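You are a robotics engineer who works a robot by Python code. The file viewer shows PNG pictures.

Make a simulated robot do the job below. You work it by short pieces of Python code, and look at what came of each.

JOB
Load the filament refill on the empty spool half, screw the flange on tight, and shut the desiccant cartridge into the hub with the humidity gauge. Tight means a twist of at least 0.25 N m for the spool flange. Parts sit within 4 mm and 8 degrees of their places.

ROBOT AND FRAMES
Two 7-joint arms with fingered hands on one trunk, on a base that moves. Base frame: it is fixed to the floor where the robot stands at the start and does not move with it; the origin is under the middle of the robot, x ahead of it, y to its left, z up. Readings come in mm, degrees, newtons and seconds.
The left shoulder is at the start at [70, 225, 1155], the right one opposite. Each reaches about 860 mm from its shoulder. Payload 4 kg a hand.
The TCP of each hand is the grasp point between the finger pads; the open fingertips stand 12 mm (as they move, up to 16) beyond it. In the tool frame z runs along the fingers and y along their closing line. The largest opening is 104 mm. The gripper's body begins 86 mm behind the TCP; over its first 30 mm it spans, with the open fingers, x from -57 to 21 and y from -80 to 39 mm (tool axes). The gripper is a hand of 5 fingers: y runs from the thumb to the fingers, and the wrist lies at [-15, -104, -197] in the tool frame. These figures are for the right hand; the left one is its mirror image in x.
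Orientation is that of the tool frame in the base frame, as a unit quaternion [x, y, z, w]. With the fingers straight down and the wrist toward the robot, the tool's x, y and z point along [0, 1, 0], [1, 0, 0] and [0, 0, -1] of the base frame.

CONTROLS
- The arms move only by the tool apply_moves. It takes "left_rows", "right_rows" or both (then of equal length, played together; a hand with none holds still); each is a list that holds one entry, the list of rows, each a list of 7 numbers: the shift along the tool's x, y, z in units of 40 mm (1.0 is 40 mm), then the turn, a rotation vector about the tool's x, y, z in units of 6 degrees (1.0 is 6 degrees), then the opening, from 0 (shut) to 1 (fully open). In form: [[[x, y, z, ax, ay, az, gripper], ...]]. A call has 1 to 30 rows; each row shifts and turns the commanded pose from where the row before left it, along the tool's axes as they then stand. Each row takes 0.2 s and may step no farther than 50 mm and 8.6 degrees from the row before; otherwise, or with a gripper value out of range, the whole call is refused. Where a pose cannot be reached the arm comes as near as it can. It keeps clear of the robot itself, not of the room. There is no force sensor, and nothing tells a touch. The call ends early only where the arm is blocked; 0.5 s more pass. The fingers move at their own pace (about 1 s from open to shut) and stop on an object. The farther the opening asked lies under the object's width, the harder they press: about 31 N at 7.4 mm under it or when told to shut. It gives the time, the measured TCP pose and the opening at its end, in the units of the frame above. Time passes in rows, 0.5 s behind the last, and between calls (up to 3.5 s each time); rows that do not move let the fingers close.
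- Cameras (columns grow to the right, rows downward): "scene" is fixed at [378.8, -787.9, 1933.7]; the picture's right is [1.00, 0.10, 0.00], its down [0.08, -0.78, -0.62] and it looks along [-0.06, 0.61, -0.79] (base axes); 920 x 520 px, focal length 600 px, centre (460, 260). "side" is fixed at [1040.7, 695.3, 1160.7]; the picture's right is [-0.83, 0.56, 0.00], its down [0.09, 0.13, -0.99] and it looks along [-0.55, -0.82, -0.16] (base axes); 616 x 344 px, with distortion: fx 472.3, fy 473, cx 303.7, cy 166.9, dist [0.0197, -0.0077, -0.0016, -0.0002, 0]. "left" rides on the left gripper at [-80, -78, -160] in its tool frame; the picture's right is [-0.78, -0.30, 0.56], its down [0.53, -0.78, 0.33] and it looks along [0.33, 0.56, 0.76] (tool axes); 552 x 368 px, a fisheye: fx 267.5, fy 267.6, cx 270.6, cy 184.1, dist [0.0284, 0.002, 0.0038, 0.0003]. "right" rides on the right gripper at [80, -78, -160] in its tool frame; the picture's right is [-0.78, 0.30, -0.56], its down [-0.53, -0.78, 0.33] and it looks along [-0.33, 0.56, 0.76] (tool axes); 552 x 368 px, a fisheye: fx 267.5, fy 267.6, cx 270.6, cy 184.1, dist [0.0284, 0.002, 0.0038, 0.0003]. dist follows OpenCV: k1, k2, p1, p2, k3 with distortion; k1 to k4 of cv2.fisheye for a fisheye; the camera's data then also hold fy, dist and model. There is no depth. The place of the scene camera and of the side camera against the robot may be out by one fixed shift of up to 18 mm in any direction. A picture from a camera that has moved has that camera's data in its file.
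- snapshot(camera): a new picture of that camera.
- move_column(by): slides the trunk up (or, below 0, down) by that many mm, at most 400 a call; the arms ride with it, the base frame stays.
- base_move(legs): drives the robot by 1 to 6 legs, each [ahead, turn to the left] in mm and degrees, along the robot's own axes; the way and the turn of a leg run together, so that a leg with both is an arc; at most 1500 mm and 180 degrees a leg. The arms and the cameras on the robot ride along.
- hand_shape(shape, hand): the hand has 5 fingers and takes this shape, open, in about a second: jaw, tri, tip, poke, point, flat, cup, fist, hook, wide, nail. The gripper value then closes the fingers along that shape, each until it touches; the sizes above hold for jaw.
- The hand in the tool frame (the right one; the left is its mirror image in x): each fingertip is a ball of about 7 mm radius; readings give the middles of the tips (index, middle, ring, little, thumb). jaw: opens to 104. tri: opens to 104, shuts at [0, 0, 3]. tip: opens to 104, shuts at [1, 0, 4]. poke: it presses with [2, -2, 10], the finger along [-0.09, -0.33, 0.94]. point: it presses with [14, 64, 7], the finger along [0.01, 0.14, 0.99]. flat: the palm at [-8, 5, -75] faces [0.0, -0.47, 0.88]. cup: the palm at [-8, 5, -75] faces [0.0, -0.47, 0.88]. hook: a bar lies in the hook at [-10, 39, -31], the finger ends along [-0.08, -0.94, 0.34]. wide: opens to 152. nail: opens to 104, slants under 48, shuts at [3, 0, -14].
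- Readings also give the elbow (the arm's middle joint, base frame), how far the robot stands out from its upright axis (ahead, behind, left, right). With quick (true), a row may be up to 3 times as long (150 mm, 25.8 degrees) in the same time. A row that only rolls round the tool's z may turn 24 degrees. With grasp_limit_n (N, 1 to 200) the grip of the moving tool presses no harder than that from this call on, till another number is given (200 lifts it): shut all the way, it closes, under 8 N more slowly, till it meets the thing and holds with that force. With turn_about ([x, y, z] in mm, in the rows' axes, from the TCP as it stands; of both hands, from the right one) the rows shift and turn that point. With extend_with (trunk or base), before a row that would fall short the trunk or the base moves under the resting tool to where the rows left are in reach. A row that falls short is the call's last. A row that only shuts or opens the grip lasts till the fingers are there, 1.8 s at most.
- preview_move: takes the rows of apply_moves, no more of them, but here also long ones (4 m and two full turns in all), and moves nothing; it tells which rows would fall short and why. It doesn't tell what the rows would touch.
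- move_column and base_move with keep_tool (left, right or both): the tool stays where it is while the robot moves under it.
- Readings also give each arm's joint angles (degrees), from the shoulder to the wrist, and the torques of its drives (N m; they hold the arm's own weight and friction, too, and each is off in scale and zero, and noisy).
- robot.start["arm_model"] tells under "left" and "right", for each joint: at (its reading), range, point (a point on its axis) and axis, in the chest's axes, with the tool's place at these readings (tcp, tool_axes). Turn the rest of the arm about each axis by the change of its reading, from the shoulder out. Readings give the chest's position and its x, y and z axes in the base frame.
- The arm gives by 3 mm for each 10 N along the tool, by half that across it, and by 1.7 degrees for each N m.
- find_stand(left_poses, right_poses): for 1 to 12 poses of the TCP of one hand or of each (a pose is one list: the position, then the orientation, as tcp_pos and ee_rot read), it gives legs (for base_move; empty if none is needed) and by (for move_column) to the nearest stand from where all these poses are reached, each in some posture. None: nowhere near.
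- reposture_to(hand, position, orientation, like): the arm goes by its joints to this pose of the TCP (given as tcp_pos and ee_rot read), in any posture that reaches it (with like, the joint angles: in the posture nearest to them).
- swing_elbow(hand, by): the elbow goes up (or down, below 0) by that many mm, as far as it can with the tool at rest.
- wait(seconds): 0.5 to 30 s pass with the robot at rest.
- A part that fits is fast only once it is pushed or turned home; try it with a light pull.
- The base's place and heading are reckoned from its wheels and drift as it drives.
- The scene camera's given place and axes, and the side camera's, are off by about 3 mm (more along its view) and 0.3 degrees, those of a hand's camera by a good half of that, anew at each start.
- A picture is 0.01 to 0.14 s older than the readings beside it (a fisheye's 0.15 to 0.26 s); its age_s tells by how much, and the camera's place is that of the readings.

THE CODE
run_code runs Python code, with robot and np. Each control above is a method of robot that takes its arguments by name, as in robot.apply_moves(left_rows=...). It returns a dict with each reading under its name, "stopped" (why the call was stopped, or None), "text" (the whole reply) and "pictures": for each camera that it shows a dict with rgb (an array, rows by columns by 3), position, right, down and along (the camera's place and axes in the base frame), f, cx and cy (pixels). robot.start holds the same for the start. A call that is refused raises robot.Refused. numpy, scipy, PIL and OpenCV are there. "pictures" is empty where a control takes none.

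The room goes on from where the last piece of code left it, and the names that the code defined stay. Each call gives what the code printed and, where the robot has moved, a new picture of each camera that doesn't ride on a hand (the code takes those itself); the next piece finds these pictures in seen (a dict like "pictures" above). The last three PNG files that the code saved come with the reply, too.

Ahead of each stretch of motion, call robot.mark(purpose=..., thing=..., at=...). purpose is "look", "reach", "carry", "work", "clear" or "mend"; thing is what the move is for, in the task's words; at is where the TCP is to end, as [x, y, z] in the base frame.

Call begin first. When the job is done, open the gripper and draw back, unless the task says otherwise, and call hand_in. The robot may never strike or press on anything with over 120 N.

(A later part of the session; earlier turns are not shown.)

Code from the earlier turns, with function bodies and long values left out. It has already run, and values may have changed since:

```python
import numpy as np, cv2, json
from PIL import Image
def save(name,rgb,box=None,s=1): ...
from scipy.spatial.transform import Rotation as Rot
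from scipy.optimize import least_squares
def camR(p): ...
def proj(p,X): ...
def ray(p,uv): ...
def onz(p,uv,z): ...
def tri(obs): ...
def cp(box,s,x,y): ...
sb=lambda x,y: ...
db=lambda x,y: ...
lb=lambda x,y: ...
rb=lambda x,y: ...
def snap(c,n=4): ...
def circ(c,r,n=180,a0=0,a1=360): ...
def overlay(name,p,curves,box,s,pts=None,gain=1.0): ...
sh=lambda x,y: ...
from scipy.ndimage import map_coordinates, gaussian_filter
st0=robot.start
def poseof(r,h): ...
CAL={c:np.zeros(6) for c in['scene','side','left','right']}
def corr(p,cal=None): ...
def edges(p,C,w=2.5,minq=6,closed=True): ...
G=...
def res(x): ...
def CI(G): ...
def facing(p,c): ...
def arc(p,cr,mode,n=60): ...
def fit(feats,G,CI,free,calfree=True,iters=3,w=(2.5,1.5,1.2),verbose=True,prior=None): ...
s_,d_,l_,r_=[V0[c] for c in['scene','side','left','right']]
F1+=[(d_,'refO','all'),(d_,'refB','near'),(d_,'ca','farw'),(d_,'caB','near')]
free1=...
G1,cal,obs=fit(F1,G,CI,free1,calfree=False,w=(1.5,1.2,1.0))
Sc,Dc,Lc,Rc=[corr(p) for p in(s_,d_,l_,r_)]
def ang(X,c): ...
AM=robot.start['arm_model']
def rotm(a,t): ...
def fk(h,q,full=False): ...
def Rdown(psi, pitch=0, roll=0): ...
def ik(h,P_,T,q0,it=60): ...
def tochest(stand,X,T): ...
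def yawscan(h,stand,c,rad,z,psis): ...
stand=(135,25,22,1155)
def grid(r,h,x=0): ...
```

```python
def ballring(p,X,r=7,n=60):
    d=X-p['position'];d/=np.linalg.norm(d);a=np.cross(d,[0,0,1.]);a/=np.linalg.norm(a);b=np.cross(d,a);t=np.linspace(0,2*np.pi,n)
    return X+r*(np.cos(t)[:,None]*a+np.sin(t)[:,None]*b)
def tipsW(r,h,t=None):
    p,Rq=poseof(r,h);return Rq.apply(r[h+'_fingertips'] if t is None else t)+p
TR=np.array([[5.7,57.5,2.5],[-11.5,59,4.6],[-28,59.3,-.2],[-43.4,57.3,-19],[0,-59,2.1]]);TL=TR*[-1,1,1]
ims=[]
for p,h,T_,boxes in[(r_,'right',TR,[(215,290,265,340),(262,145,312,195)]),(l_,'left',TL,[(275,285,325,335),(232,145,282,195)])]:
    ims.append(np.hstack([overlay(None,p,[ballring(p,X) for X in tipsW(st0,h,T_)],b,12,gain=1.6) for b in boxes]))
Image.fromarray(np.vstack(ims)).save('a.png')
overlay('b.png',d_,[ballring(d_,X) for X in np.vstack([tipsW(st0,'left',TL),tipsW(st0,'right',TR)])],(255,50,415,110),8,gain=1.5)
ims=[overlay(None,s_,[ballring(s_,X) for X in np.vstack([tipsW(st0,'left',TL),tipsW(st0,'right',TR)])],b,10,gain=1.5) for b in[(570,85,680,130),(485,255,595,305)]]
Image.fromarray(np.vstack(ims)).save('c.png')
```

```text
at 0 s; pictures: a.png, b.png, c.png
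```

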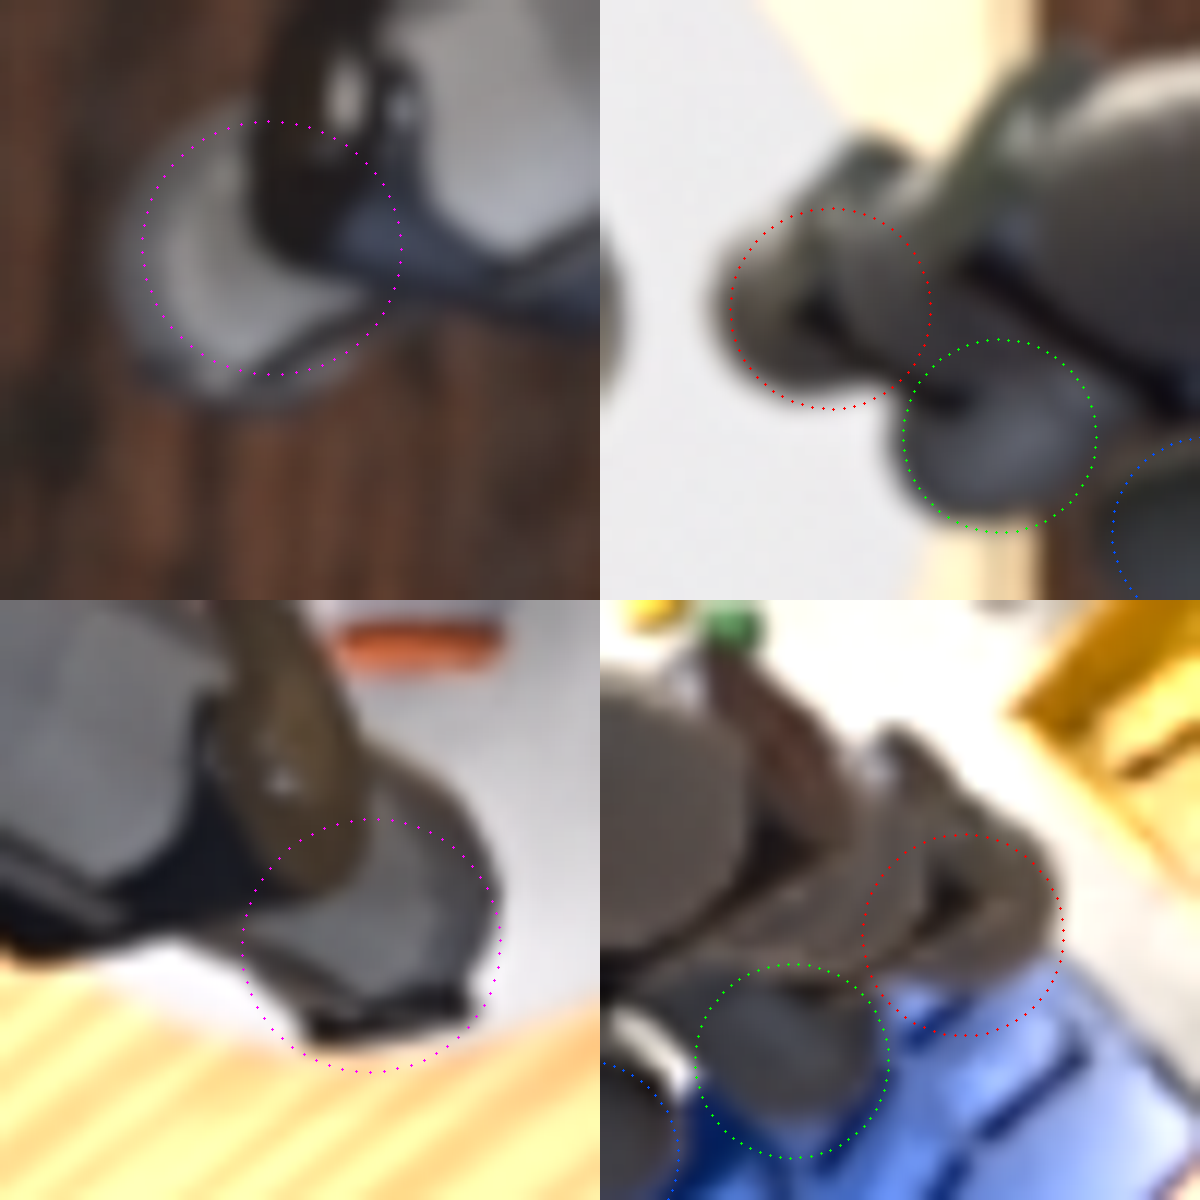

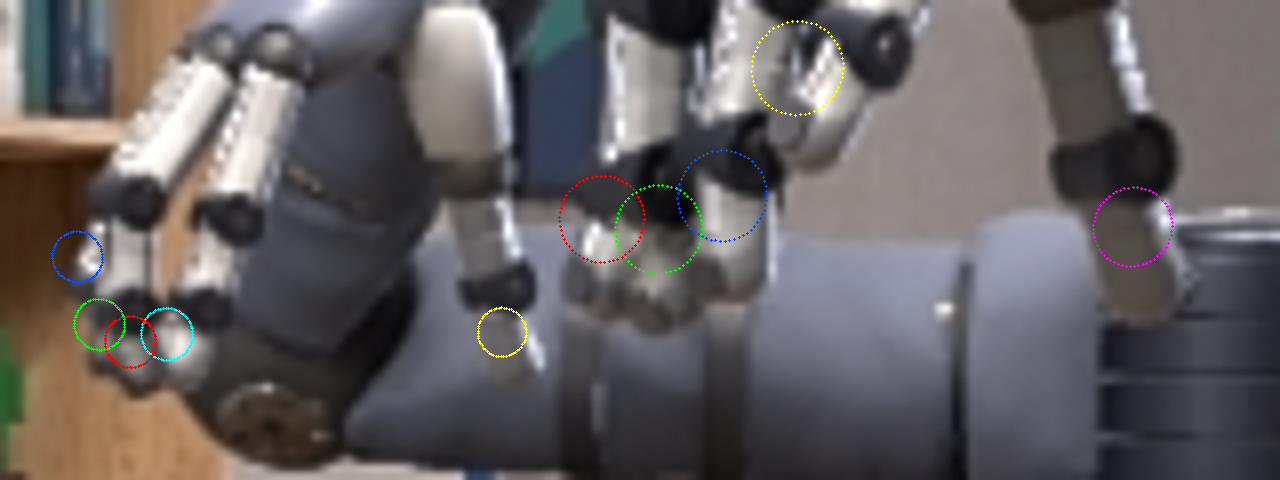

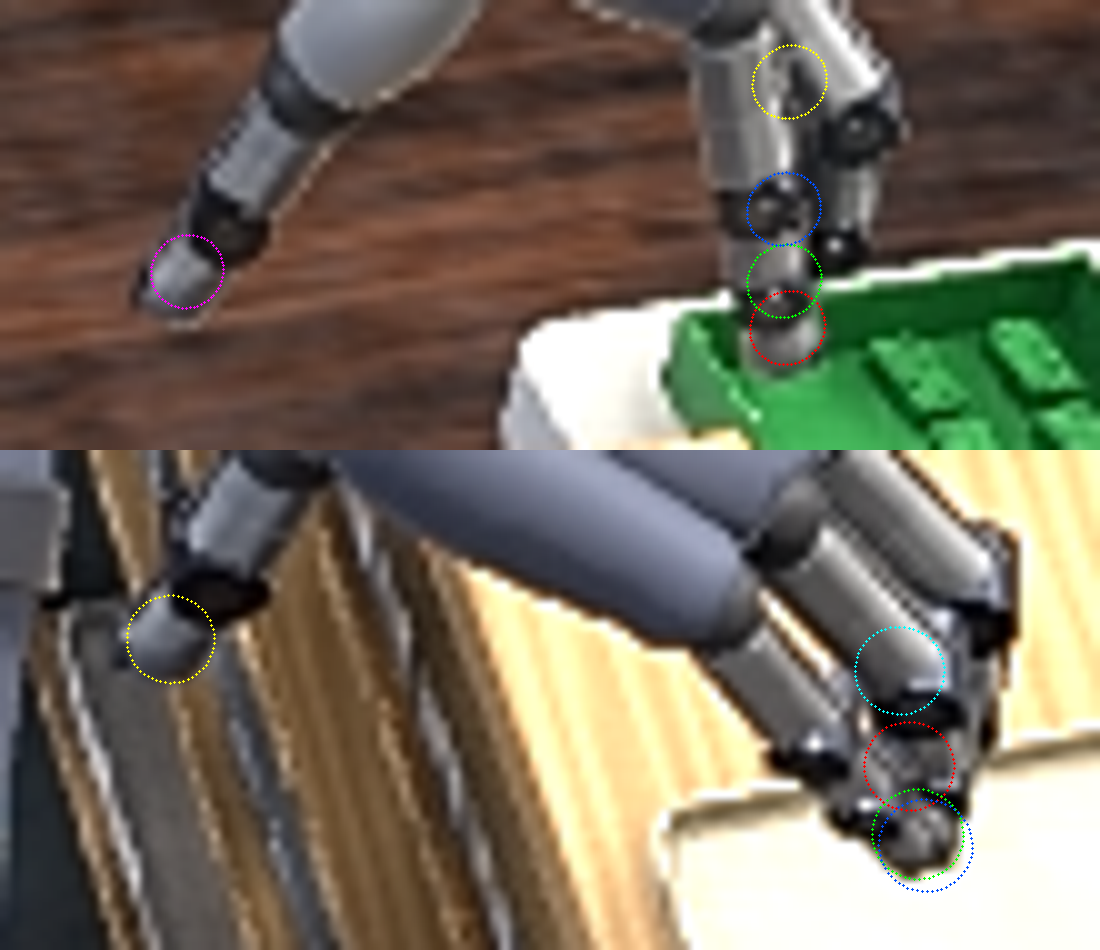

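```python
WL,WR=tipsW(st0,'left',TL),tipsW(st0,'right',TR)
PTS=[(d_,WL[4],cp((255,50),8,1143,283),.7),(d_,WL[2],cp((255,50),8,731,257),.7),(d_,WL[1],cp((255,50),8,662,290),.7),(d_,WL[3],cp((255,50),8,806,126),1),(d_,WR[4],cp((255,50),8,513,358),.6),(d_,WR[0],cp((255,50),8,178,366),.7),
(s_,WL[4],cp((570,85),10,176,290),.6),(s_,WL[0],cp((570,85),10,780,341),.6),(s_,WR[4],cp((485,255),10,166,192),.7),
(r_,WR[4],cp((215,290),12,247,272),1.2),(r_,WR[0],cp((262,145),12,212,302),1.2),(r_,WR[1],cp((262,145),12,388,432),1.2),
(l_,WL[4],cp((275,285),12,365,308),1.2),(l_,WL[0],cp((232,145),12,362,290),1.2),(l_,WL[1],cp((232,145),12,185,425),1.2)]
def fit(feats,G,CI,free,cams=('scene','side','left','right'),w=(2.5,1.5,1.2),verbose=False,prior=None,pts=(),nref=8,cal=None):
    G=dict(G);cal={c:v.copy() for c,v in (cal or CAL).items()}
    def cam(p,g,cl):
        q=corr(p,cl[p['name']])
        if 'frame' in p and p['frame']+'x' in g:   # the robot's reckoned frame against the true one
            k=p['frame'];Rz=Rot.from_euler('z',g[k+'a'],degrees=True).as_matrix();c0=np.array([650,0,0.])
            q['position']=Rz@(q['position']-c0)+c0+[g[k+'x'],g[k+'y'],0]
            for n in('right','down','along'): q[n]=Rz@q[n]
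        return q
    for wi in w:
        obs=[]
        for p,name,mode in feats:
            cr=CI(G)[name];q=cam(p,G,cal);a0,a1=arc(q,cr,mode)
            C=circ(*cr,200,a0,a1);ln=np.linalg.norm(np.diff(proj(q,C),axis=0),axis=1).sum()
            n=int(np.clip(ln/2,8,90));C=circ(*cr,n,a0,a1)
            e,nn,ok=edges(q,C,wi)
            if 'sm' in q: p['sm']=q['sm']
            obs.append((p,name,(n,a0,a1),e,nn,ok))
        def unpack(x):
            g=dict(G);g.update(zip(free,x[:len(free)]));cl=dict(cal)
            for i,c in enumerate(cams): cl[c]=x[len(free)+6*i:len(free)+6*i+6]
            return g,cl
        def res(x,parts=False):
            g,cl=unpack(x);ci=CI(g);r=[];cache={}
            def C_(p):
                if id(p) not in cache: cache[id(p)]=cam(p,g,cl)
                return cache[id(p)]
            for p,name,aa,e,nn,ok in obs:
                d=((proj(C_(p),circ(*ci[name],*aa))-e)*nn).sum(1)[ok]
                if parts: r.append(d)
                elif len(d):
                    d=d/0.3;d=np.sign(d)*np.sqrt(2*(np.sqrt(1+d*d)-1))
                    r.append(d*np.sqrt(nref/max(len(d),nref)))
            if parts: return r
            for p,X,uv,sg in pts: r.append((proj(C_(p),X(g) if callable(X) else X)[0]-uv)/sg)
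            if 'scene' in cams:
                sh_=(cl['scene'][:3]+cl['side'][:3])/2
                for c in('scene','side'): r+=[(cl[c][:3]-sh_)/2.5,cl[c][3:]/.25]
                r.append(sh_/9)
            for c in('left','right'):
                if c in cams: r+=[cl[c][:3]/1.5,cl[c][3:]/.2]
            if prior: r.append(np.array([((k(g) if callable(k) else g[k])-v[0])/v[1] for k,v in prior.items()]))
            return np.concatenate(r)
        x0=np.concatenate([[G[k] for k in free]]+[cal[c] for c in cams])
        o=least_squares(res,x0)
        G,cal=unpack(o.x)
    if verbose:
        for ob,r in zip(obs,res(o.x,True)): print(ob[0]['name'],ob[1],len(r),'/',ob[2][0],'med %.2f mad %.2f'%(np.median(r),np.median(abs(r))) if len(r) else '',end=' | ')
        print([np.round(proj(cam(p,G,cal),X(G) if callable(X) else X)[0]-uv,1).tolist() for p,X,uv,sg in pts])
    try: sd=np.sqrt(np.diag(np.linalg.inv(o.jac.T@o.jac)))
    except: sd=np.zeros(len(o.x))
    print(', '.join('%s=%.1f(%.1f)'%(k,G[k],s) for k,s in zip(free,sd)))
    return G,cal,obs
G2,cal,obs=fit(F1,G,CI,free1,w=(2,1.5,1.5,1.2),pts=PTS,verbose=True)
print(cal)
```

```text
scene refO 86 / 90 med -0.00 mad 0.20 | scene refB 49 / 52 med -0.01 mad 0.10 | scene flI 43 / 43 med 0.09 mad 0.10 | scene ga 37 / 37 med -0.08 mad 0.09 | scene ca 16 / 16 med -0.10 mad 0.10 | scene caB 13 / 16 med -0.09 mad 0.19 | left refO 87 / 90 med -0.10 mad 0.30 | left refB 48 / 53 med -0.00 mad 0.10 | left flI 37 / 37 med 0.00 mad 0.09 | left ga 32 / 43 med -0.00 mad 0.09 | left ca 12 / 12 med -0.08 mad 0.18 | left caB 10 / 11 med 0.04 mad 0.11 | right refO 85 / 90 med 0.19 mad 0.32 | right refB 46 / 46 med -0.12 mad 0.12 | right flI 35 / 35 med -0.10 mad 0.19 | right ga 42 / 42 med 0.10 mad 0.11 | right ca 7 / 10 med 0.14 mad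 0.14 | right caB 10 / 10 med 0.12 mad 0.13 | scene flO 87 / 87 med -0.00 mad 0.10 | left flO 25 / 25 med 0.01 mad 0.18 | right flO 33 / 33 med 0.01 mad 0.11 | scene spO 24 / 25 med -0.09 mad 0.09 | scene spO 13 / 13 med -0.01 mad 0.20 | left spO 47 / 47 med -0.02 mad 0.13 | right spO 12 / 12 med 0.05 mad 0.10 | side spO 16 / 16 med -0.02 mad 0.11 | side spO 14 / 18 med 0.02 mad 0.10 | scene hubB 18 / 18 med -0.05 mad 0.12 | left hubB 16 / 17 med 0.04 mad 0.11 | right hubB 15 / 15 med 0.10 mad 0.10 | side hub 34 / 42 med -0.03 mad 0.28 | side refO 84 / 90 med -0.00 mad 0.10 | side refB 58 / 58 med 0.01 mad 0.10 | side ca 13 / 16 med -0.09 mad 0.18 | side caB 13 / 14 med -0.01 mad 0.10 | [[-0.4, -0.7], [0.3, -0.2], [1.0, -0.4], [0.3, 0.5], [-0.5, 0.2], [-0.3, -0.2], [0.7, -0.6], [0.0, -0.2], [0.1, 0.6], [0.4, -1.2], [0.3, 1.6], [-0.2, 1.3], [-0.2, -0.7], [-0.2, 1.1], [0.3, 0.3]]
rx=799.5(0.8), ry=-57.1(0.6), rz=920.7(0.8), rR=91.3(0.2), rb=863.7(0.9), fx=702.8(0.8), fy=-271.7(0.7), fz=877.1(0.9), fR=100.0(0.3), fr=27.2(0.2), gx=579.2(0.6), gy=-146.9(0.6), gz=881.8(0.9), gr=25.6(0.1), sx=644.1(0.7), sy=325.1(0.8), sz=863.4(0.9), sR=100.4(0.3), hz=920.4(0.8), hR=40.6(0.3), cx=895.5(1.0), cy=-239.1(0.8), cz=905.2(0.9), cR=25.6(0.2), cb=863.2(1.0)
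{'scene': array([ 3.9 , -1.08,  9.94, -0.2 , -0.22,  0.03]), 'side': array([ 3.51,  1.3 , 10.59, -0.14,  0.  , -0.01]), 'left': array([-0.21,  1.78, -1.25, -0.13,  0.14, -0.1 ]), 'right': array([ 1.79, -0.79, -0.32,  0.02, -0.2 ,  0.06])}
at 0 s; pictures: none, as the robot has not moved
```

```python
G.update(G2);CAL.update(cal)
Sc,Dc,Lc,Rc=[corr(p) for p in(s_,d_,l_,r_)]
def sample(p,X):
    sh=X.shape[:-1];uv=proj(p,X.reshape(-1,3))
    return np.stack([map_coordinates(p['rgb'][...,k].astype(float),[uv[:,1],uv[:,0]],order=3,mode='nearest') for k in range(3)],-1).reshape(*sh,3)
def unwrap(p,c,r,a0,a1,z0,z1,k=6):
    A,Z=np.meshgrid(np.radians(np.arange(a0,a1,1/k)),np.arange(z1,z0,-1/k))
    im=np.clip(sample(p,np.stack([c[0]+r*np.cos(A),c[1]+r*np.sin(A),Z],-1)),0,255).astype(np.uint8).copy()
    for a in range(int(np.ceil(a0/10))*10,a1,10): x=int((a-a0)*k);cv2.line(im,(x,0),(x,10),(255,255,0));cv2.putText(im,str(a),(x-12,22),0,.35,(255,255,0))
    for z in range(int(np.ceil(z0/10))*10,int(z1),10): y=int((z1-z)*k);cv2.line(im,(0,y),(10,y),(255,255,0));cv2.putText(im,str(z),(12,y+4),0,.35,(255,255,0))
    return im
def ortho(p,c,z,half,k=5,gain=1):
    X,Y=np.meshgrid(np.arange(-half,half,1/k),np.arange(half,-half,-1/k))
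    im=np.clip(gain*sample(p,np.stack([c[0]+X,c[1]+Y,np.full(X.shape,z)],-1)),0,255).astype(np.uint8).copy()
    for v in range(-(half//10)*10,half,10):
        x=int((v+half)*k);cv2.line(im,(x,0),(x,8),(255,255,0));cv2.line(im,(0,x),(8,x),(255,255,0))
    cv2.drawMarker(im,(half*k,half*k),(255,0,0),0,10)
    return im
sp=(G['sx'],G['sy']);rf=(G['rx'],G['ry'])
Image.fromarray(np.vstack([np.hstack([unwrap(p,sp,r,160,230,855,928) for p in(Sc,Lc,Rc)]) for r in(41,44)])).save('a.png')
Image.fromarray(np.vstack([np.hstack([unwrap(p,rf,42,-80,-10,855,928) for p in(Dc,Lc,Rc)])])).save('b.png')
Image.fromarray(np.hstack([ortho(p,(G['cx'],G['cy']),916.5,35,6) for p in(Sc,Lc,Rc)])).save('c.png')
```

```text
at 0 s; pictures: a.png, b.png, c.png
```

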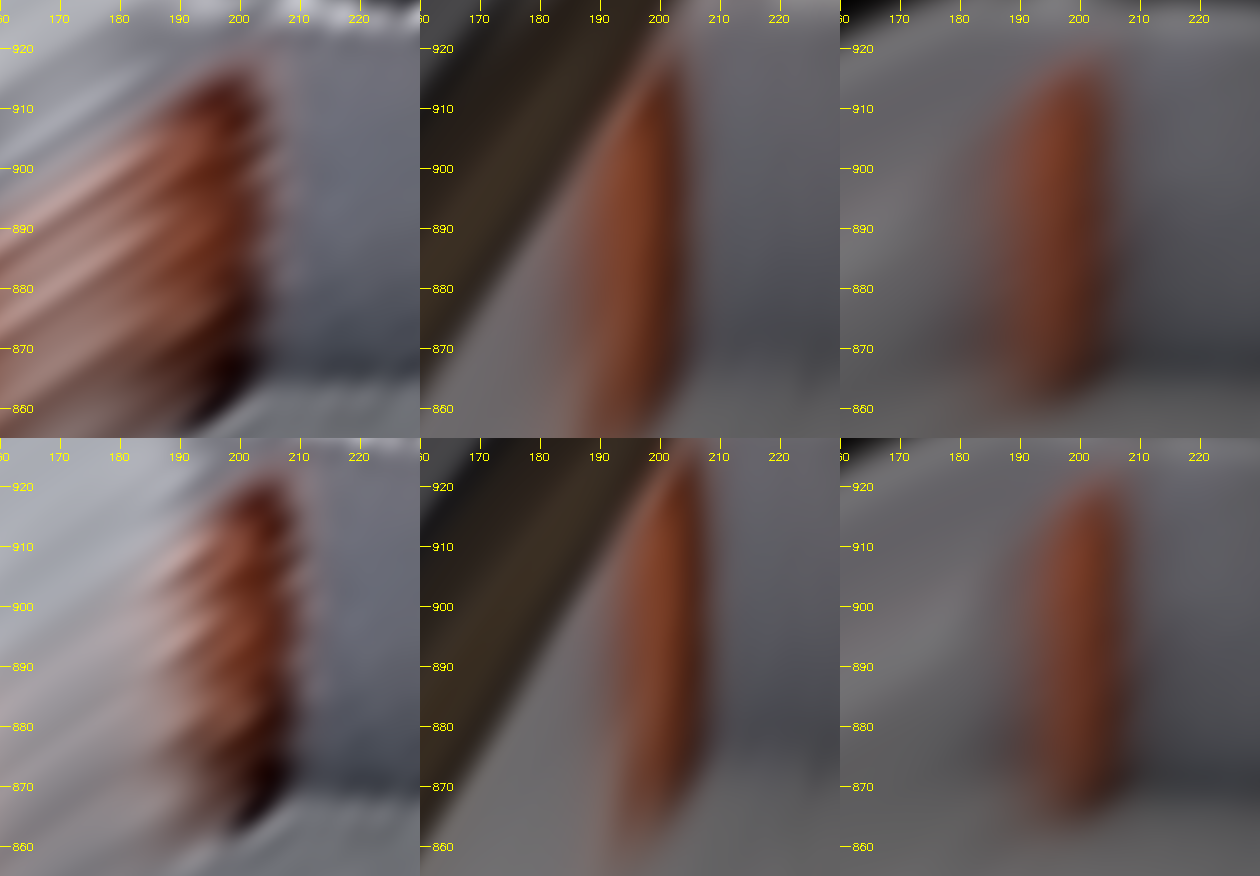

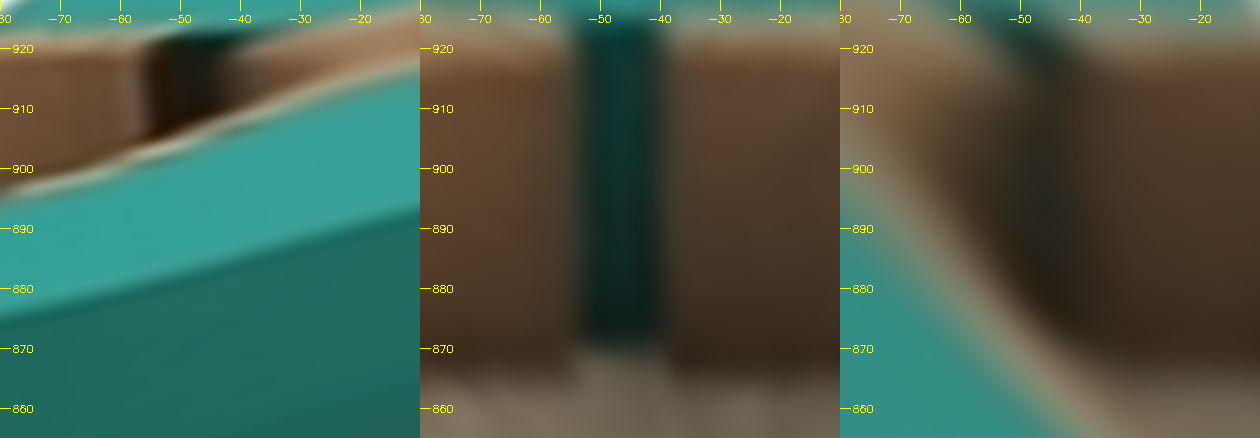

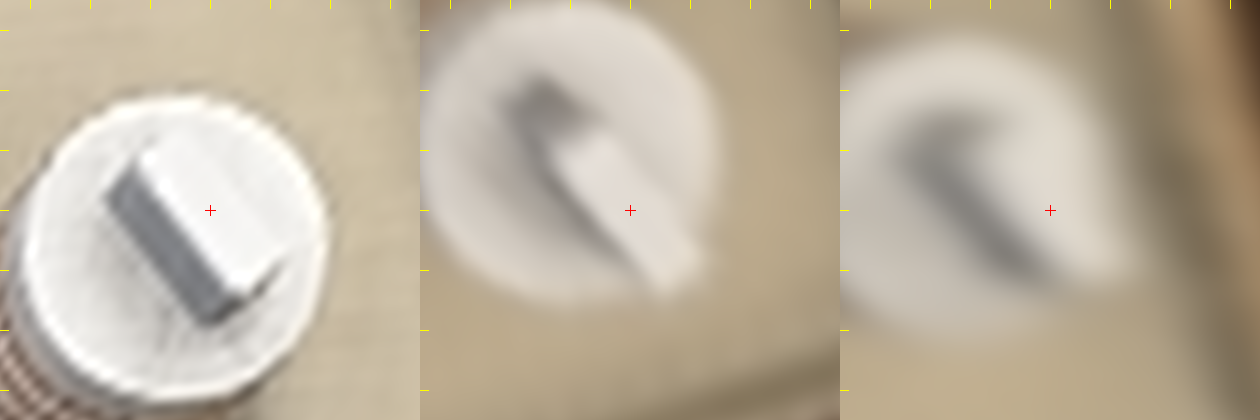

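```python
u2=lambda a:np.array([np.cos(np.radians(a)),np.sin(np.radians(a)),0.])
print(Rdown(0,15))
sp3=np.array([G['sx'],G['sy'],0]);rf3=np.array([G['rx'],G['ry'],0]);fl3=np.array([G['fx'],G['fy'],0]);ca3=np.array([G['cx'],G['cy'],0]);ga3=np.array([G['gx'],G['gy'],0]);Z=np.array([0,0,1.])
PIT=-15 if Rdown(0,15)[0,2]<0 else 15
print('pitch sign for z toward +y',PIT)
print('bench corners',onz(Sc,[(497,150),(643,128),cp((540,240),4,297,1018),cp((540,240),4,1190,806)],860))
def keyposes(pg=95):
    return [('refG',rf3-66*u2(pg)+Z*905,Rdown(pg,PIT)),('refUp',rf3-66*u2(pg)+Z*1000,Rdown(pg,PIT)),('refOver',sp3-66*u2(pg-115)+Z*1000,Rdown(pg-115,PIT)),('refP',sp3-66*u2(pg-115)+Z*920,Rdown(pg-115,PIT)),
    ('flG',fl3+64*u2(40)+Z*876,Rdown(40)),('flP',sp3+64*u2(140)+Z*925,Rdown(140)),('flM',sp3+64*u2(40)+Z*925,Rdown(40)),('flE',sp3+64*u2(-50)+Z*925,Rdown(-50)),
    ('caG',ca3+Z*915,Rdown(38)),('caP',sp3+Z*980,Rdown(55)),('gaG',ga3+Z*875,Rdown(30)),('gaP',sp3+Z*935,Rdown(55))]
for s,th,z in[(120,15,1155),(125,25,1155),(130,35,1155)]:
    t=np.radians(th);stand=(s*np.sin(t)/t,s*(1-np.cos(t))/t,th,z);print(np.round(stand));q=AM['right']['at']
    for nm,X,T in keyposes():
        q,e,a=ik('right',*tochest(stand,X,T),q,50);pts=fk('right',q,True)[2]
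        print('  ',nm,np.round(q),round(e),round(a),'elbow',np.round(pts[3]),'wrist',np.round(pts[5]))
save('a.png',s_['rgb'],(400,250,640,520),4)
```

```text
[[ 0.    0.97 -0.26]
 [ 1.    0.    0.  ]
 [ 0.   -0.26 -0.97]]
pitch sign for z toward +y -15
bench corners [[ 357.07  424.65  860.  ]
 [ 751.19  552.16  860.  ]
 [ 615.62 -444.02  860.  ]
 [1031.28 -307.33  860.  ]]
[ 119.   16.   15. 1155.]
   refG [ 63.  40. -42.  47. 107. -89. -81.] 0 0 elbow [ 308. -428. -107.] wrist [ 616. -464.  -87.]
   refUp [ 73.  43. -47.  50. 111. -92. -73.] 0 0 elbow [ 314. -439.  -60.] wrist [ 616. -464.    8.]
   refOver [  96.  -22.  -96.   52.   52. -109.  112.] 102 10 elbow [367. -83.  29.] wrist [472. 209.  16.]
   refP [  82.  -22.  -95.   51.   38. -108.  112.] 111 10 elbow [365. -83. -45.] wrist [472. 206. -82.]
   flG [ 68.  76. -78.  95.  89. -45.  -8.] 0 0 elbow [ 164. -540.  -33.] wrist [ 460. -459.  -82.]
   flP [ 86. -22. -66.   3. 100. -88. -92.] 112 10 elbow [369. -85. -14.] wrist [657.  29. -38.]
   flM [ 169.  -22.  -82.    3.   81. -109. -171.] 810 176 elbow [124. -83. 294.] wrist [180.  30. 578.]
   flE [ 169.  -22.  -81.    3.   83. -113. -171.] 767 125 elbow [124. -83. 294.] wrist [179.  30. 578.]
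   caG [ 169.  -22.  -40.    3.  118. -109. -171.] 1059 149 elbow [112. -89. 299.] wrist [170.  25. 582.]
   caP [ 127.  -22.  -82.    3.   75. -102.  -79.] 408 76 elbow [307. -83. 182.] wrist [539.  30. 355.]
   gaG [ 169.  -22.  -60.    3.   96. -114. -171.] 826 160 elbow [117. -85. 296.] wrist [174.  28. 579.]
   gaP [ 150.  -22.  -58.    3.   95.  -74. -132.] 670 136 elbow [211. -86. 265.] wrist [358.  28. 514.]
[ 121.   27.   25. 1155.]
   refG [ 48.  58. -31.  60. 112. -87. -79.] 0 0 elbow [ 219. -498. -112.] wrist [ 519. -573.  -87.]
   refUp [ 61.  61. -37.  62. 115. -91. -71.] 0 0 elbow [ 225. -508.  -69.] wrist [ 519. -573.    8.]
   refOver [ 104.  -18. -106.   67.   69. -108.  124.] 0 0 elbow [ 369. -104.   71.] wrist [435. 193.   8.]
   refP [  93.  -19. -108.   66.   59. -107.  127.] 0 0 elbow [ 376. -102.    8.] wrist [435. 193. -72.]
   flG [ 71.  94. -86. 100.  97. -38. -13.] 0 0 elbow [  67. -555.    2.] wrist [ 366. -541.  -82.]
   flP [ 79.  -5. -70.  42. 102. -84. -72.] 0 0 elbow [ 393. -179.  -54.] wrist [631.  19. -33.]
   flM [ 81.   5. -81.  67.  51. -68.  50.] 0 0 elbow [ 396. -236.  -49.] wrist [565.  24. -33.]
   flE [  94.   -8. -106.   52.   77. -105.  131.] 0 0 elbow [ 394. -163.   19.] wrist [575.  84. -33.]
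   caG [ 72.  71. -72.  62. 101. -55. -29.] 0 0 elbow [ 190. -531.  -32.] wrist [ 491. -606.  -43.]
   caP [ 86.  16. -81.  86.  61. -70.  42.] 0 0 elbow [ 392. -297.  -19.] wrist [517. -16.  22.]
   gaG [ 49. 106. -77. 143.  40. -40.  59.] 1 0 elbow [  18. -547.   51.] wrist [ 239. -376.  -83.]
   gaP [ 78.  16. -77.  86.  54. -70.  41.] 0 0 elbow [ 386. -295.  -64.] wrist [517. -16. -23.]
[ 122.   38.   35. 1155.]
   refG [ 32.  81. -37.  66. 137. -76. -88.] 0 0 elbow [ 118. -549.  -47.] wrist [ 404. -663.  -87.]
   refUp [ 28.  76.  -8.  69. 122. -91. -72.] 0 0 elbow [ 126. -545.  -61.] wrist [ 404. -663.    8.]
   refOver [ -65.  146.   72.   99.   79. -112.  148.] 243 35 elbow [ 330. -394.  114.] wrist [ 497. -134.   84.]
   refP [ -65.  146.   64.  101.   76. -106.  156.] 268 39 elbow [ 330. -395.  112.] wrist [ 496. -141.   43.]
   flG [-26.  49.  51. 102.  72. -79. -25.] 0 0 elbow [  -7. -485. -189.] wrist [ 259. -606.  -82.]
   flP [ 74.  16. -66.  65. 100. -82. -61.] 0 0 elbow [ 382. -297.  -80.] wrist [ 617. -100.  -33.]
   flM [ 79.  23. -79.  83.  48. -74.  57.] 0 0 elbow [ 375. -337.  -58.] wrist [553. -83. -33.]
   flE [ 101.   10. -114.   72.   85. -103.  143.] 0 0 elbow [ 394. -264.   52.] wrist [574. -26. -33.]
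   caG [ 75.  89. -83.  67. 113. -50. -34.] 0 0 elbow [  95. -555.   -4.] wrist [ 371. -691.  -43.]
   caP [ 86.  33. -81. 100.  61. -72.  49.] 0 0 elbow [ 357. -388.  -17.] wrist [ 499. -114.   22.]
   gaG [ 50. 125. -91. 143.  29. -26.  66.] 18 2 elbow [ -65. -506.  111.] wrist [ 165. -431.  -85.]
   gaP [ 76.  32. -75. 100.  53. -73.  47.] 0 0 elbow [ 352. -384.  -67.] wrist [ 499. -114.  -23.]
at 0 s; pictures: a.png
```

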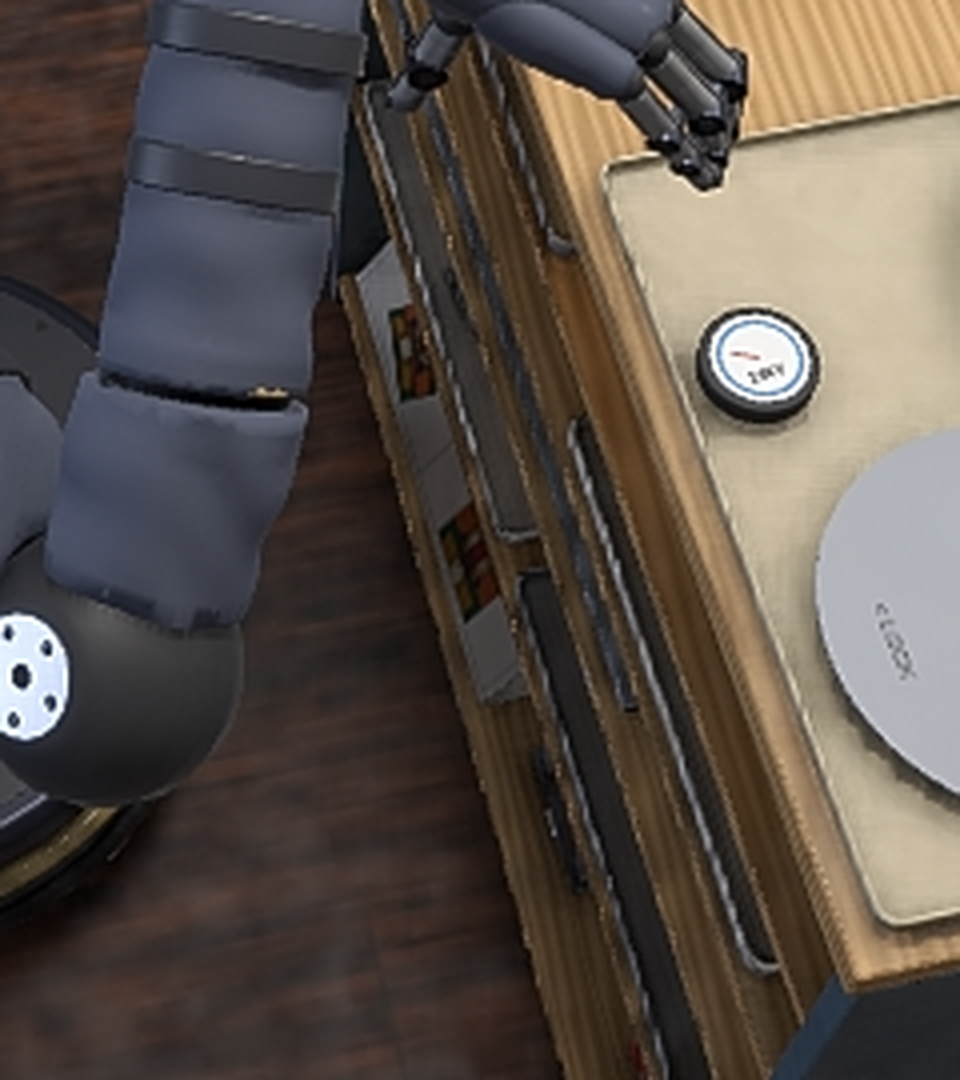

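```python
ub=u2(16.8)
for nm,px,zs in[('top edge',(850,990),[860]),('handle end',(752,962),[820,780,740,700]),('handle2',(520,580),[650,550,450]),('low edge',(480,760),[0,80,160,240]),('base rim',(215,715),[0,100,200])]:
    print(nm,[(z,round(float(onz(Sc,[cp((400,250),4,*px)],z)[0]@ub))) for z in zs])
print('base', [np.round(onz(Sc,[(283,400),(370,478),(278,410)],z)[:,:2]).tolist() for z in(150,250)])
print(tri([(Sc,cp((400,250),4,570,428)),(Rc,(109.5,219))]))
s,th=115,30;t=np.radians(th);stand=(s*np.sin(t)/t,s*(1-np.cos(t))/t,th,1155);print(stand,np.array(stand[:2])@ub[:2])
q=AM['right']['at']
for nm,X,T in keyposes(103):
    q,e,a=ik('right',*tochest(stand,X,T),q,50);pts=fk('right',q,True)[2]
    if e>5: q,e,a=ik('right',*tochest(stand,X,T),[90,10,-90,70,55,-90,80],60);pts=fk('right',q,True)[2]
    Rz=Rot.from_euler('z',th,degrees=True);o3=np.array([stand[0],stand[1],stand[3]])
    print('  ',nm,np.round(q),round(e),round(a),'elbow',np.round(Rz.apply(pts[3])+o3),'wrist',np.round(Rz.apply(pts[5])+o3),'cam',np.round(X+T@[80,-78,-160]))
for h in('left','right'):
    print(h,'after drive',Rz.apply(np.array(st0[h+'_tcp_pos'])*[1,1,0])+o3*[1,1,0],Rz.apply(np.array(st0[h+'_elbow'])*[1,1,0])+o3*[1,1,0])
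save('a.png',s_['rgb'],(330,0,720,200),3)
```

```text
top edge [(860, 456)]
handle end [(820, 428), (780, 439), (740, 449), (700, 459)]
handle2 [(650, 409), (550, 430), (450, 451)]
low edge [(0, 471), (80, 457), (160, 443), (240, 430)]
base rim [(0, 262), (100, 256), (200, 249)]
base [[[-270.0, -26.0], [55.0, -242.0], [-276.0, -61.0]], [[-233.0, -69.0], [73.0, -273.0], [-239.0, -102.0]]]
(array([507.05, -59.2 , 635.68]), [array([-0.2,  0. ]), array([ 0.1, -0.2])])
(np.float64(109.81691073340778), np.float64(29.425352546297297), 30, 1155) 113.6347323260107
   refG [ 53.  59. -36.  47. 115. -95. -90.] 0 0 elbow [ 554. -295. 1062.] wrist [ 863. -266. 1068.] cam [ 763. -253. 1039.]
   refUp [  67.   63.  -44.   50.  119. -100.  -82.] 0 0 elbow [ 560. -303. 1106.] wrist [ 863. -266. 1163.] cam [ 763. -253. 1134.]
   refOver [ 109.   -7. -110.   83.   70. -103.  126.] 0 0 elbow [ 524.   74. 1252.] wrist [ 428.  356. 1163.] cam [ 482.  441. 1134.]
   refP [  97.   -7. -111.   81.   60. -104.  130.] 0 0 elbow [ 534.   82. 1187.] wrist [ 428.  356. 1083.] cam [ 482.  441. 1054.]
   flG [ 73. 101. -91.  99. 102. -36. -18.] 0 0 elbow [ 413. -434. 1167.] wrist [ 682. -309. 1073.] cam [ 641. -219. 1036.]
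   flP [ 78.   5. -69.  50. 102. -83. -69.] 0 0 elbow [ 568.   24. 1093.] wrist [ 685.  311. 1122.] cam [ 603.  255. 1085.]
   flM [ 80.  14. -80.  72.  50. -70.  52.] 0 0 elbow [ 590.  -21. 1102.] wrist [ 623.  288. 1122.] cam [ 582.  377. 1085.]
   flE [  96.    1. -109.   59.   80. -104.  135.] 0 0 elbow [ 561.   46. 1186.] wrist [ 607.  346. 1122.] cam [ 696.  387. 1085.]
   caG [ 71.  78. -73.  61. 106. -54. -32.] 0 0 elbow [ 516. -363. 1132.] wrist [ 822. -315. 1112.] cam [ 785. -224. 1075.]
   caP [ 85.  24. -80.  90.  61. -70.  43.] 0 0 elbow [ 608.  -76. 1134.] wrist [ 596.  231. 1177.] cam [ 534.  307. 1140.]
   gaG [ 49. 114. -82. 143.  37. -33.  61.] 0 0 elbow [ 363. -441. 1234.] wrist [ 496. -212. 1072.] cam [ 472. -117. 1035.]
   gaP [ 77.  23. -75.  90.  54. -71.  42.] 0 0 elbow [ 602.  -76. 1088.] wrist [ 596.  231. 1132.] cam [ 534.  307. 1095.]
left after drive [530.   494.65   0.  ] [238.41 534.49   0.  ]
right after drive [602.12  73.13   0.  ] [ 603.16 -224.07    0.  ]
at 0 s; pictures: a.png
```

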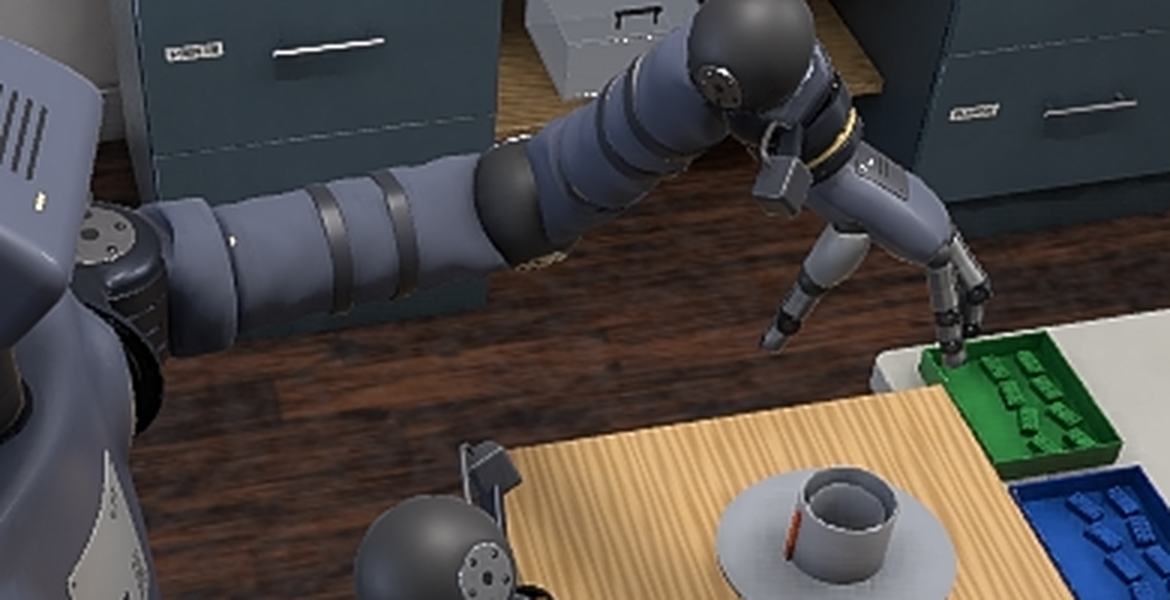

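```python
def show(r,hs=('right','left')):
    print('t',r.get('time_s'),'stopped',r['stopped'],'chest',r.get('chest position'),'base',r.get('robot x, y, heading'))
    for h in hs:
        p,Rq=poseof(r,h);M=Rq.as_matrix()
        print(h,p,'psi %.2f'%np.degrees(np.arctan2(M[1,0],M[0,0])-np.pi/2),'z',M[:,2].round(3).tolist(),'w',r[h+'_width'],'q',r[h+'_joint angles'],'\n   tips',r[h+'_fingertips'],'tau',r[h+'_joint torques'],'elbow',r[h+'_elbow'])
robot.mark(purpose="reach",thing="filament refill",at=[602,73,1163])
r=robot.base_move(legs=[[115,30]])
print(r['text'])
r=robot.hand_shape(shape='tri',hand='right')
show(r);last=r
V1={c:snap(c,4) for c in ["scene","side","left","right"]}
save('a.png',V1['left']['rgb'],None,2);save('b.png',V1['right']['rgb'],None,2)
```

```text
time_s: 2.3
left_tcp_pos: [525.9, 499.6, 1180.4]
left_ee_rot: [0.495, 0.869, -0.002, -0.001]
left_width: 103.6
left_shape: jaw
left_fingertips: [[-5.5, 57.5, 2.0], [11.9, 59.0, 4.8], [27.6, 59.4, -0.2], [44.0, 58.0, -19.0], [0.2, -58.8, 1.7]]
left_joint angles: [85.7, 28.9, -39.8, 90.8, 51.7, -112.5, 37.9]
left_joint torques: [16.47, -0.74, 5.19, 0.43, -0.47, 0.63, -0.01]
left_elbow: [232.1, 535.0, 1148.0]
right_tcp_pos: [601.3, 79.2, 1161.7]
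right_ee_rot: [0.495, 0.869, -0.001, -0.001]
right_width: 103.7
right_shape: jaw
right_fingertips: [[5.5, 57.4, 2.7], [-11.4, 59.1, 4.8], [-28.2, 59.1, -0.3], [-43.2, 57.1, -19.0], [-0.7, -58.8, 2.4]]
right_joint angles: [89.7, 48.4, -44.7, 122.8, 76.9, -115.2, 61.8]
right_joint torques: [11.13, -0.02, 4.39, -1.73, -0.63, 0.24, 0.1]
right_elbow: [602.1, -218.0, 1169.3]
trunk travel left (down, up): [-650.0, 290.0]
robot x, y, heading: [110.9, 26.8, 30.8]
stands out: [674.0, 270.0, 454.0, 539.0]
chest position: [109.5, 29.3, 1155.4]
chest axes: [[0.8598, 0.5107, -0.0007], [-0.5107, 0.8597, -0.0004], [0.0003, 0.0007, 1.0]]
t 3.2 stopped None chest [108.5, 29.3, 1154.9] base [110.8, 26.8, 30.8]
right [ 601.    78.7 1161.9] psi 30.67 z [-0.003, -0.001, -1.0] w 102.1 q [89.7, 48.4, -44.7, 122.8, 76.9, -115.2, 61.8] 
   tips [[8.0, 57.1, 3.0], [-9.1, 59.6, 3.5], [-25.2, -7.7, -50.4], [-37.1, -8.6, -54.7], [-0.7, -58.8, 2.4]] tau [11.29, -0.2, 4.36, -1.68, -0.58, 0.24, 0.09] elbow [603.4, -213.6, 1167.7]
left [ 524.4  499.  1180.1] psi 30.67 z [-0.001, -0.002, -1.0] w 103.5 q [85.7, 28.9, -39.8, 90.8, 51.8, -112.5, 37.9] 
   tips [[-5.5, 57.5, 2.0], [11.9, 59.0, 4.8], [27.6, 59.4, -0.2], [44.0, 58.0, -19.0], [0.2, -58.8, 1.7]] tau [16.47, -0.07, 5.11, 0.81, -0.42, 0.67, -0.06] elbow [233.4, 534.6, 1146.6]
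at 3 s; pictures: scene, side, a.png, b.png
```

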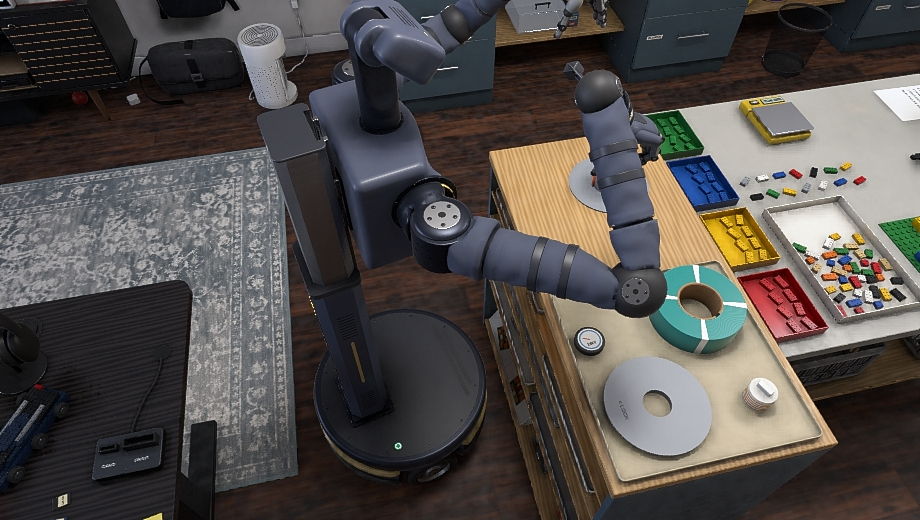

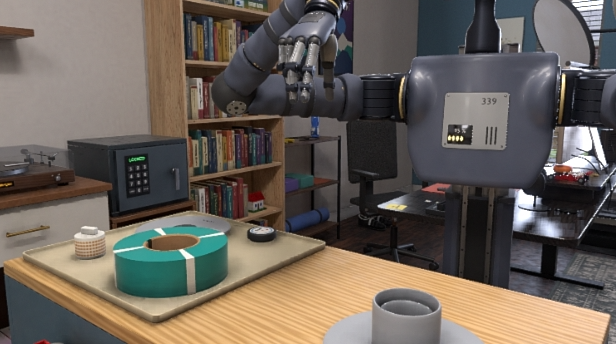

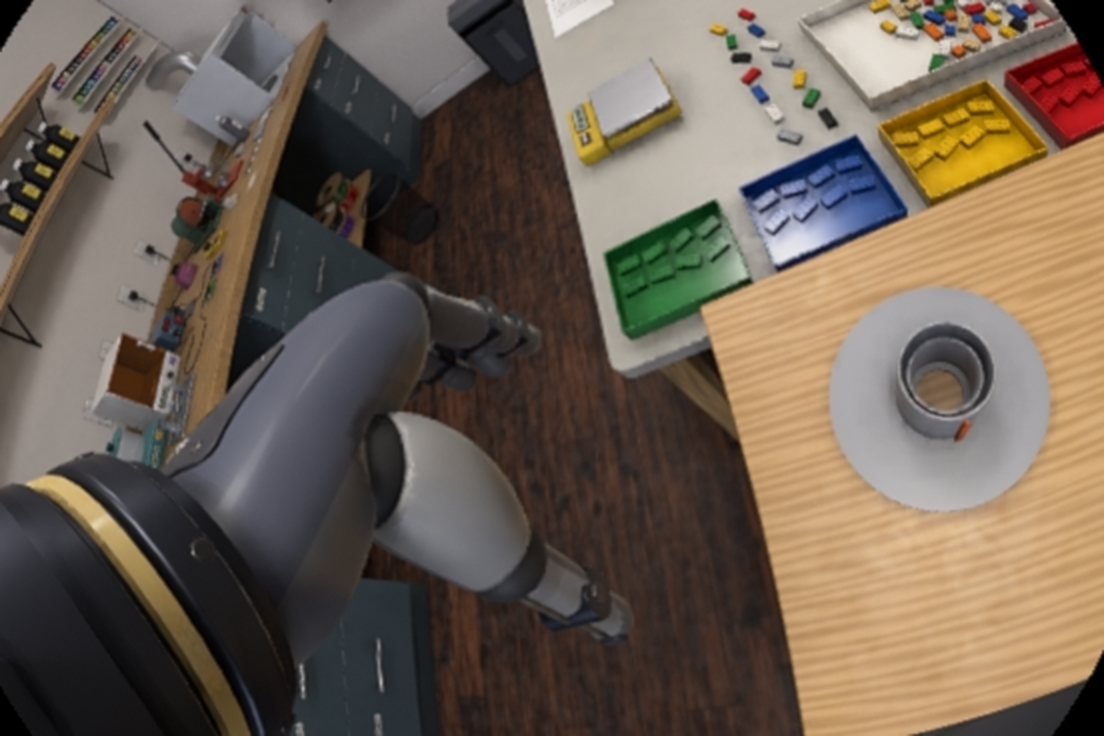

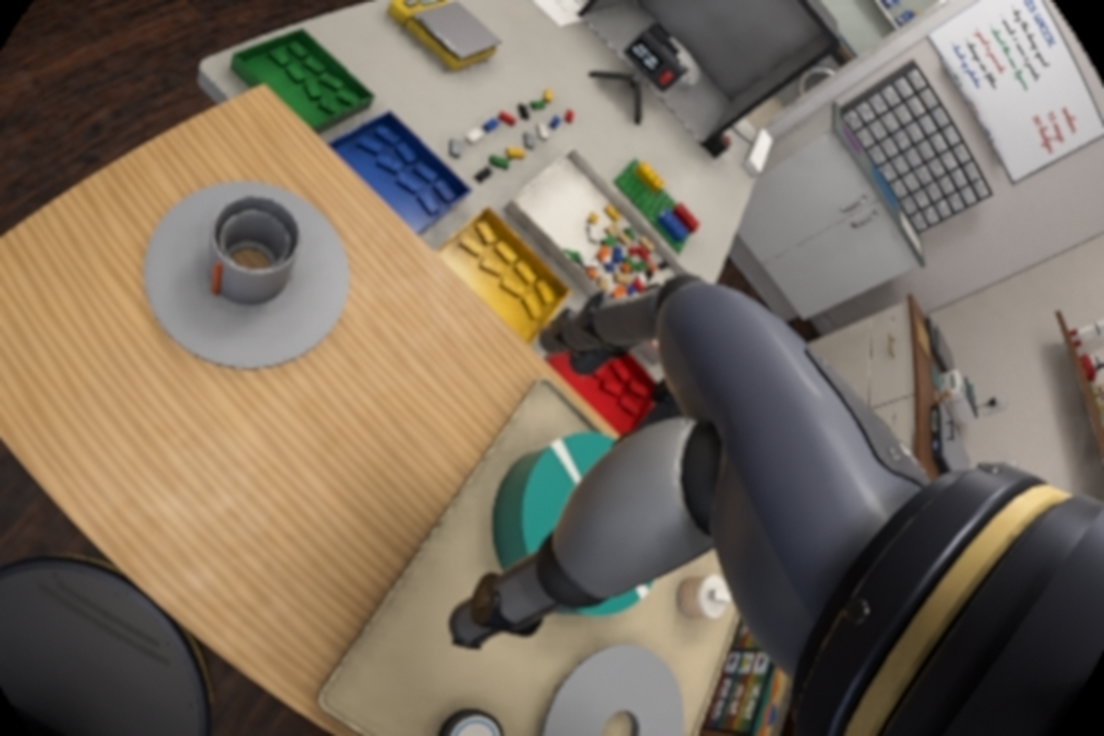

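```python
l1,r1=V1['left'],V1['right'];l1['frame']=r1['frame']='o'
G.update(ox=0,oy=0,oa=0,hr=38.5)
def cam(p,g=None):
    g=g or G;q=corr(p)
    if 'frame' in p:
        k=p['frame'];Rz=Rot.from_euler('z',g[k+'a'],degrees=True).as_matrix();c0=np.array([650,0,0.])
        q['position']=Rz@(q['position']-c0)+c0+[g[k+'x'],g[k+'y'],0]
        for n in('right','down','along'): q[n]=Rz@q[n]
    return q
FB=[(l1,'spO','all'),(r1,'spO','all'),(r1,'flO',(20,110)),(r1,'refB',(100,170))]
G3,_,_=fit(FB,G,CI,['ox','oy','oa'],cams=(),w=(6,4,2.5,1.5),verbose=True)
G3,cal,_=fit(F1+FB+[(l1,'hubB','near'),(r1,'hubB','near')],G3,CI,free1+['ox','oy','oa'],w=(1.5,1.2),pts=PTS,verbose=False)
print(cal);G.update(G3);CAL.update(cal)
cs=[circ(*CI(G)[k],90) for k in('spO','hub','hubB','refO','refB','flO','ca','ga')]
Image.fromarray(np.hstack([overlay(None,cam(l1),cs,(410,140,530,260),6),overlay(None,cam(r1),cs,(65,80,185,200),6)])).save('a.png')
Image.fromarray(np.vstack([np.hstack([unwrap(cam(p),(G['sx'],G['sy']),r,160,230,855,928) for p in(l1,r1,r_)]) for r in(41,43)])).save('b.png')
save('c.png',V1['side']['rgb']*1.0,(250,0,370,115),8)
```

```text
left spO 90 / 90 med -0.31 mad 0.57 | right spO 88 / 90 med 0.00 mad 0.62 | right flO 31 / 31 med 0.02 mad 0.08 | right refB 27 / 27 med -0.01 mad 0.09 | []
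ox=-1.2(0.2), oy=-3.9(0.2), oa=-0.6(0.1)
rx=799.5(0.7), ry=-56.6(0.6), rz=920.9(0.8), rR=91.2(0.2), rb=864.0(0.9), fx=702.9(0.8), fy=-271.0(0.7), fz=876.9(0.9), fR=100.0(0.3), fr=27.2(0.2), gx=579.4(0.6), gy=-146.4(0.5), gz=881.6(0.9), gr=25.7(0.1), sx=644.1(0.7), sy=325.4(0.7), sz=864.6(0.9), sR=100.0(0.2), hz=921.1(0.8), hR=40.8(0.2), cx=895.5(1.0), cy=-238.4(0.7), cz=905.1(0.9), cR=25.6(0.2), cb=863.2(0.9), ox=-0.5(0.6), oy=-4.2(0.5), oa=-0.6(0.1)
{'scene': array([ 3.33, -1.56,  8.35, -0.13, -0.18, -0.01]), 'side': array([ 2.19,  0.96, 10.86, -0.16, -0.07, -0.07]), 'left': array([-0.15,  1.85, -0.91, -0.11,  0.09, -0.08]), 'right': array([ 1.8 , -0.1 , -0.13,  0.11, -0.27,  0.1 ])}
at 3 s; pictures: a.png, b.png, c.png
```

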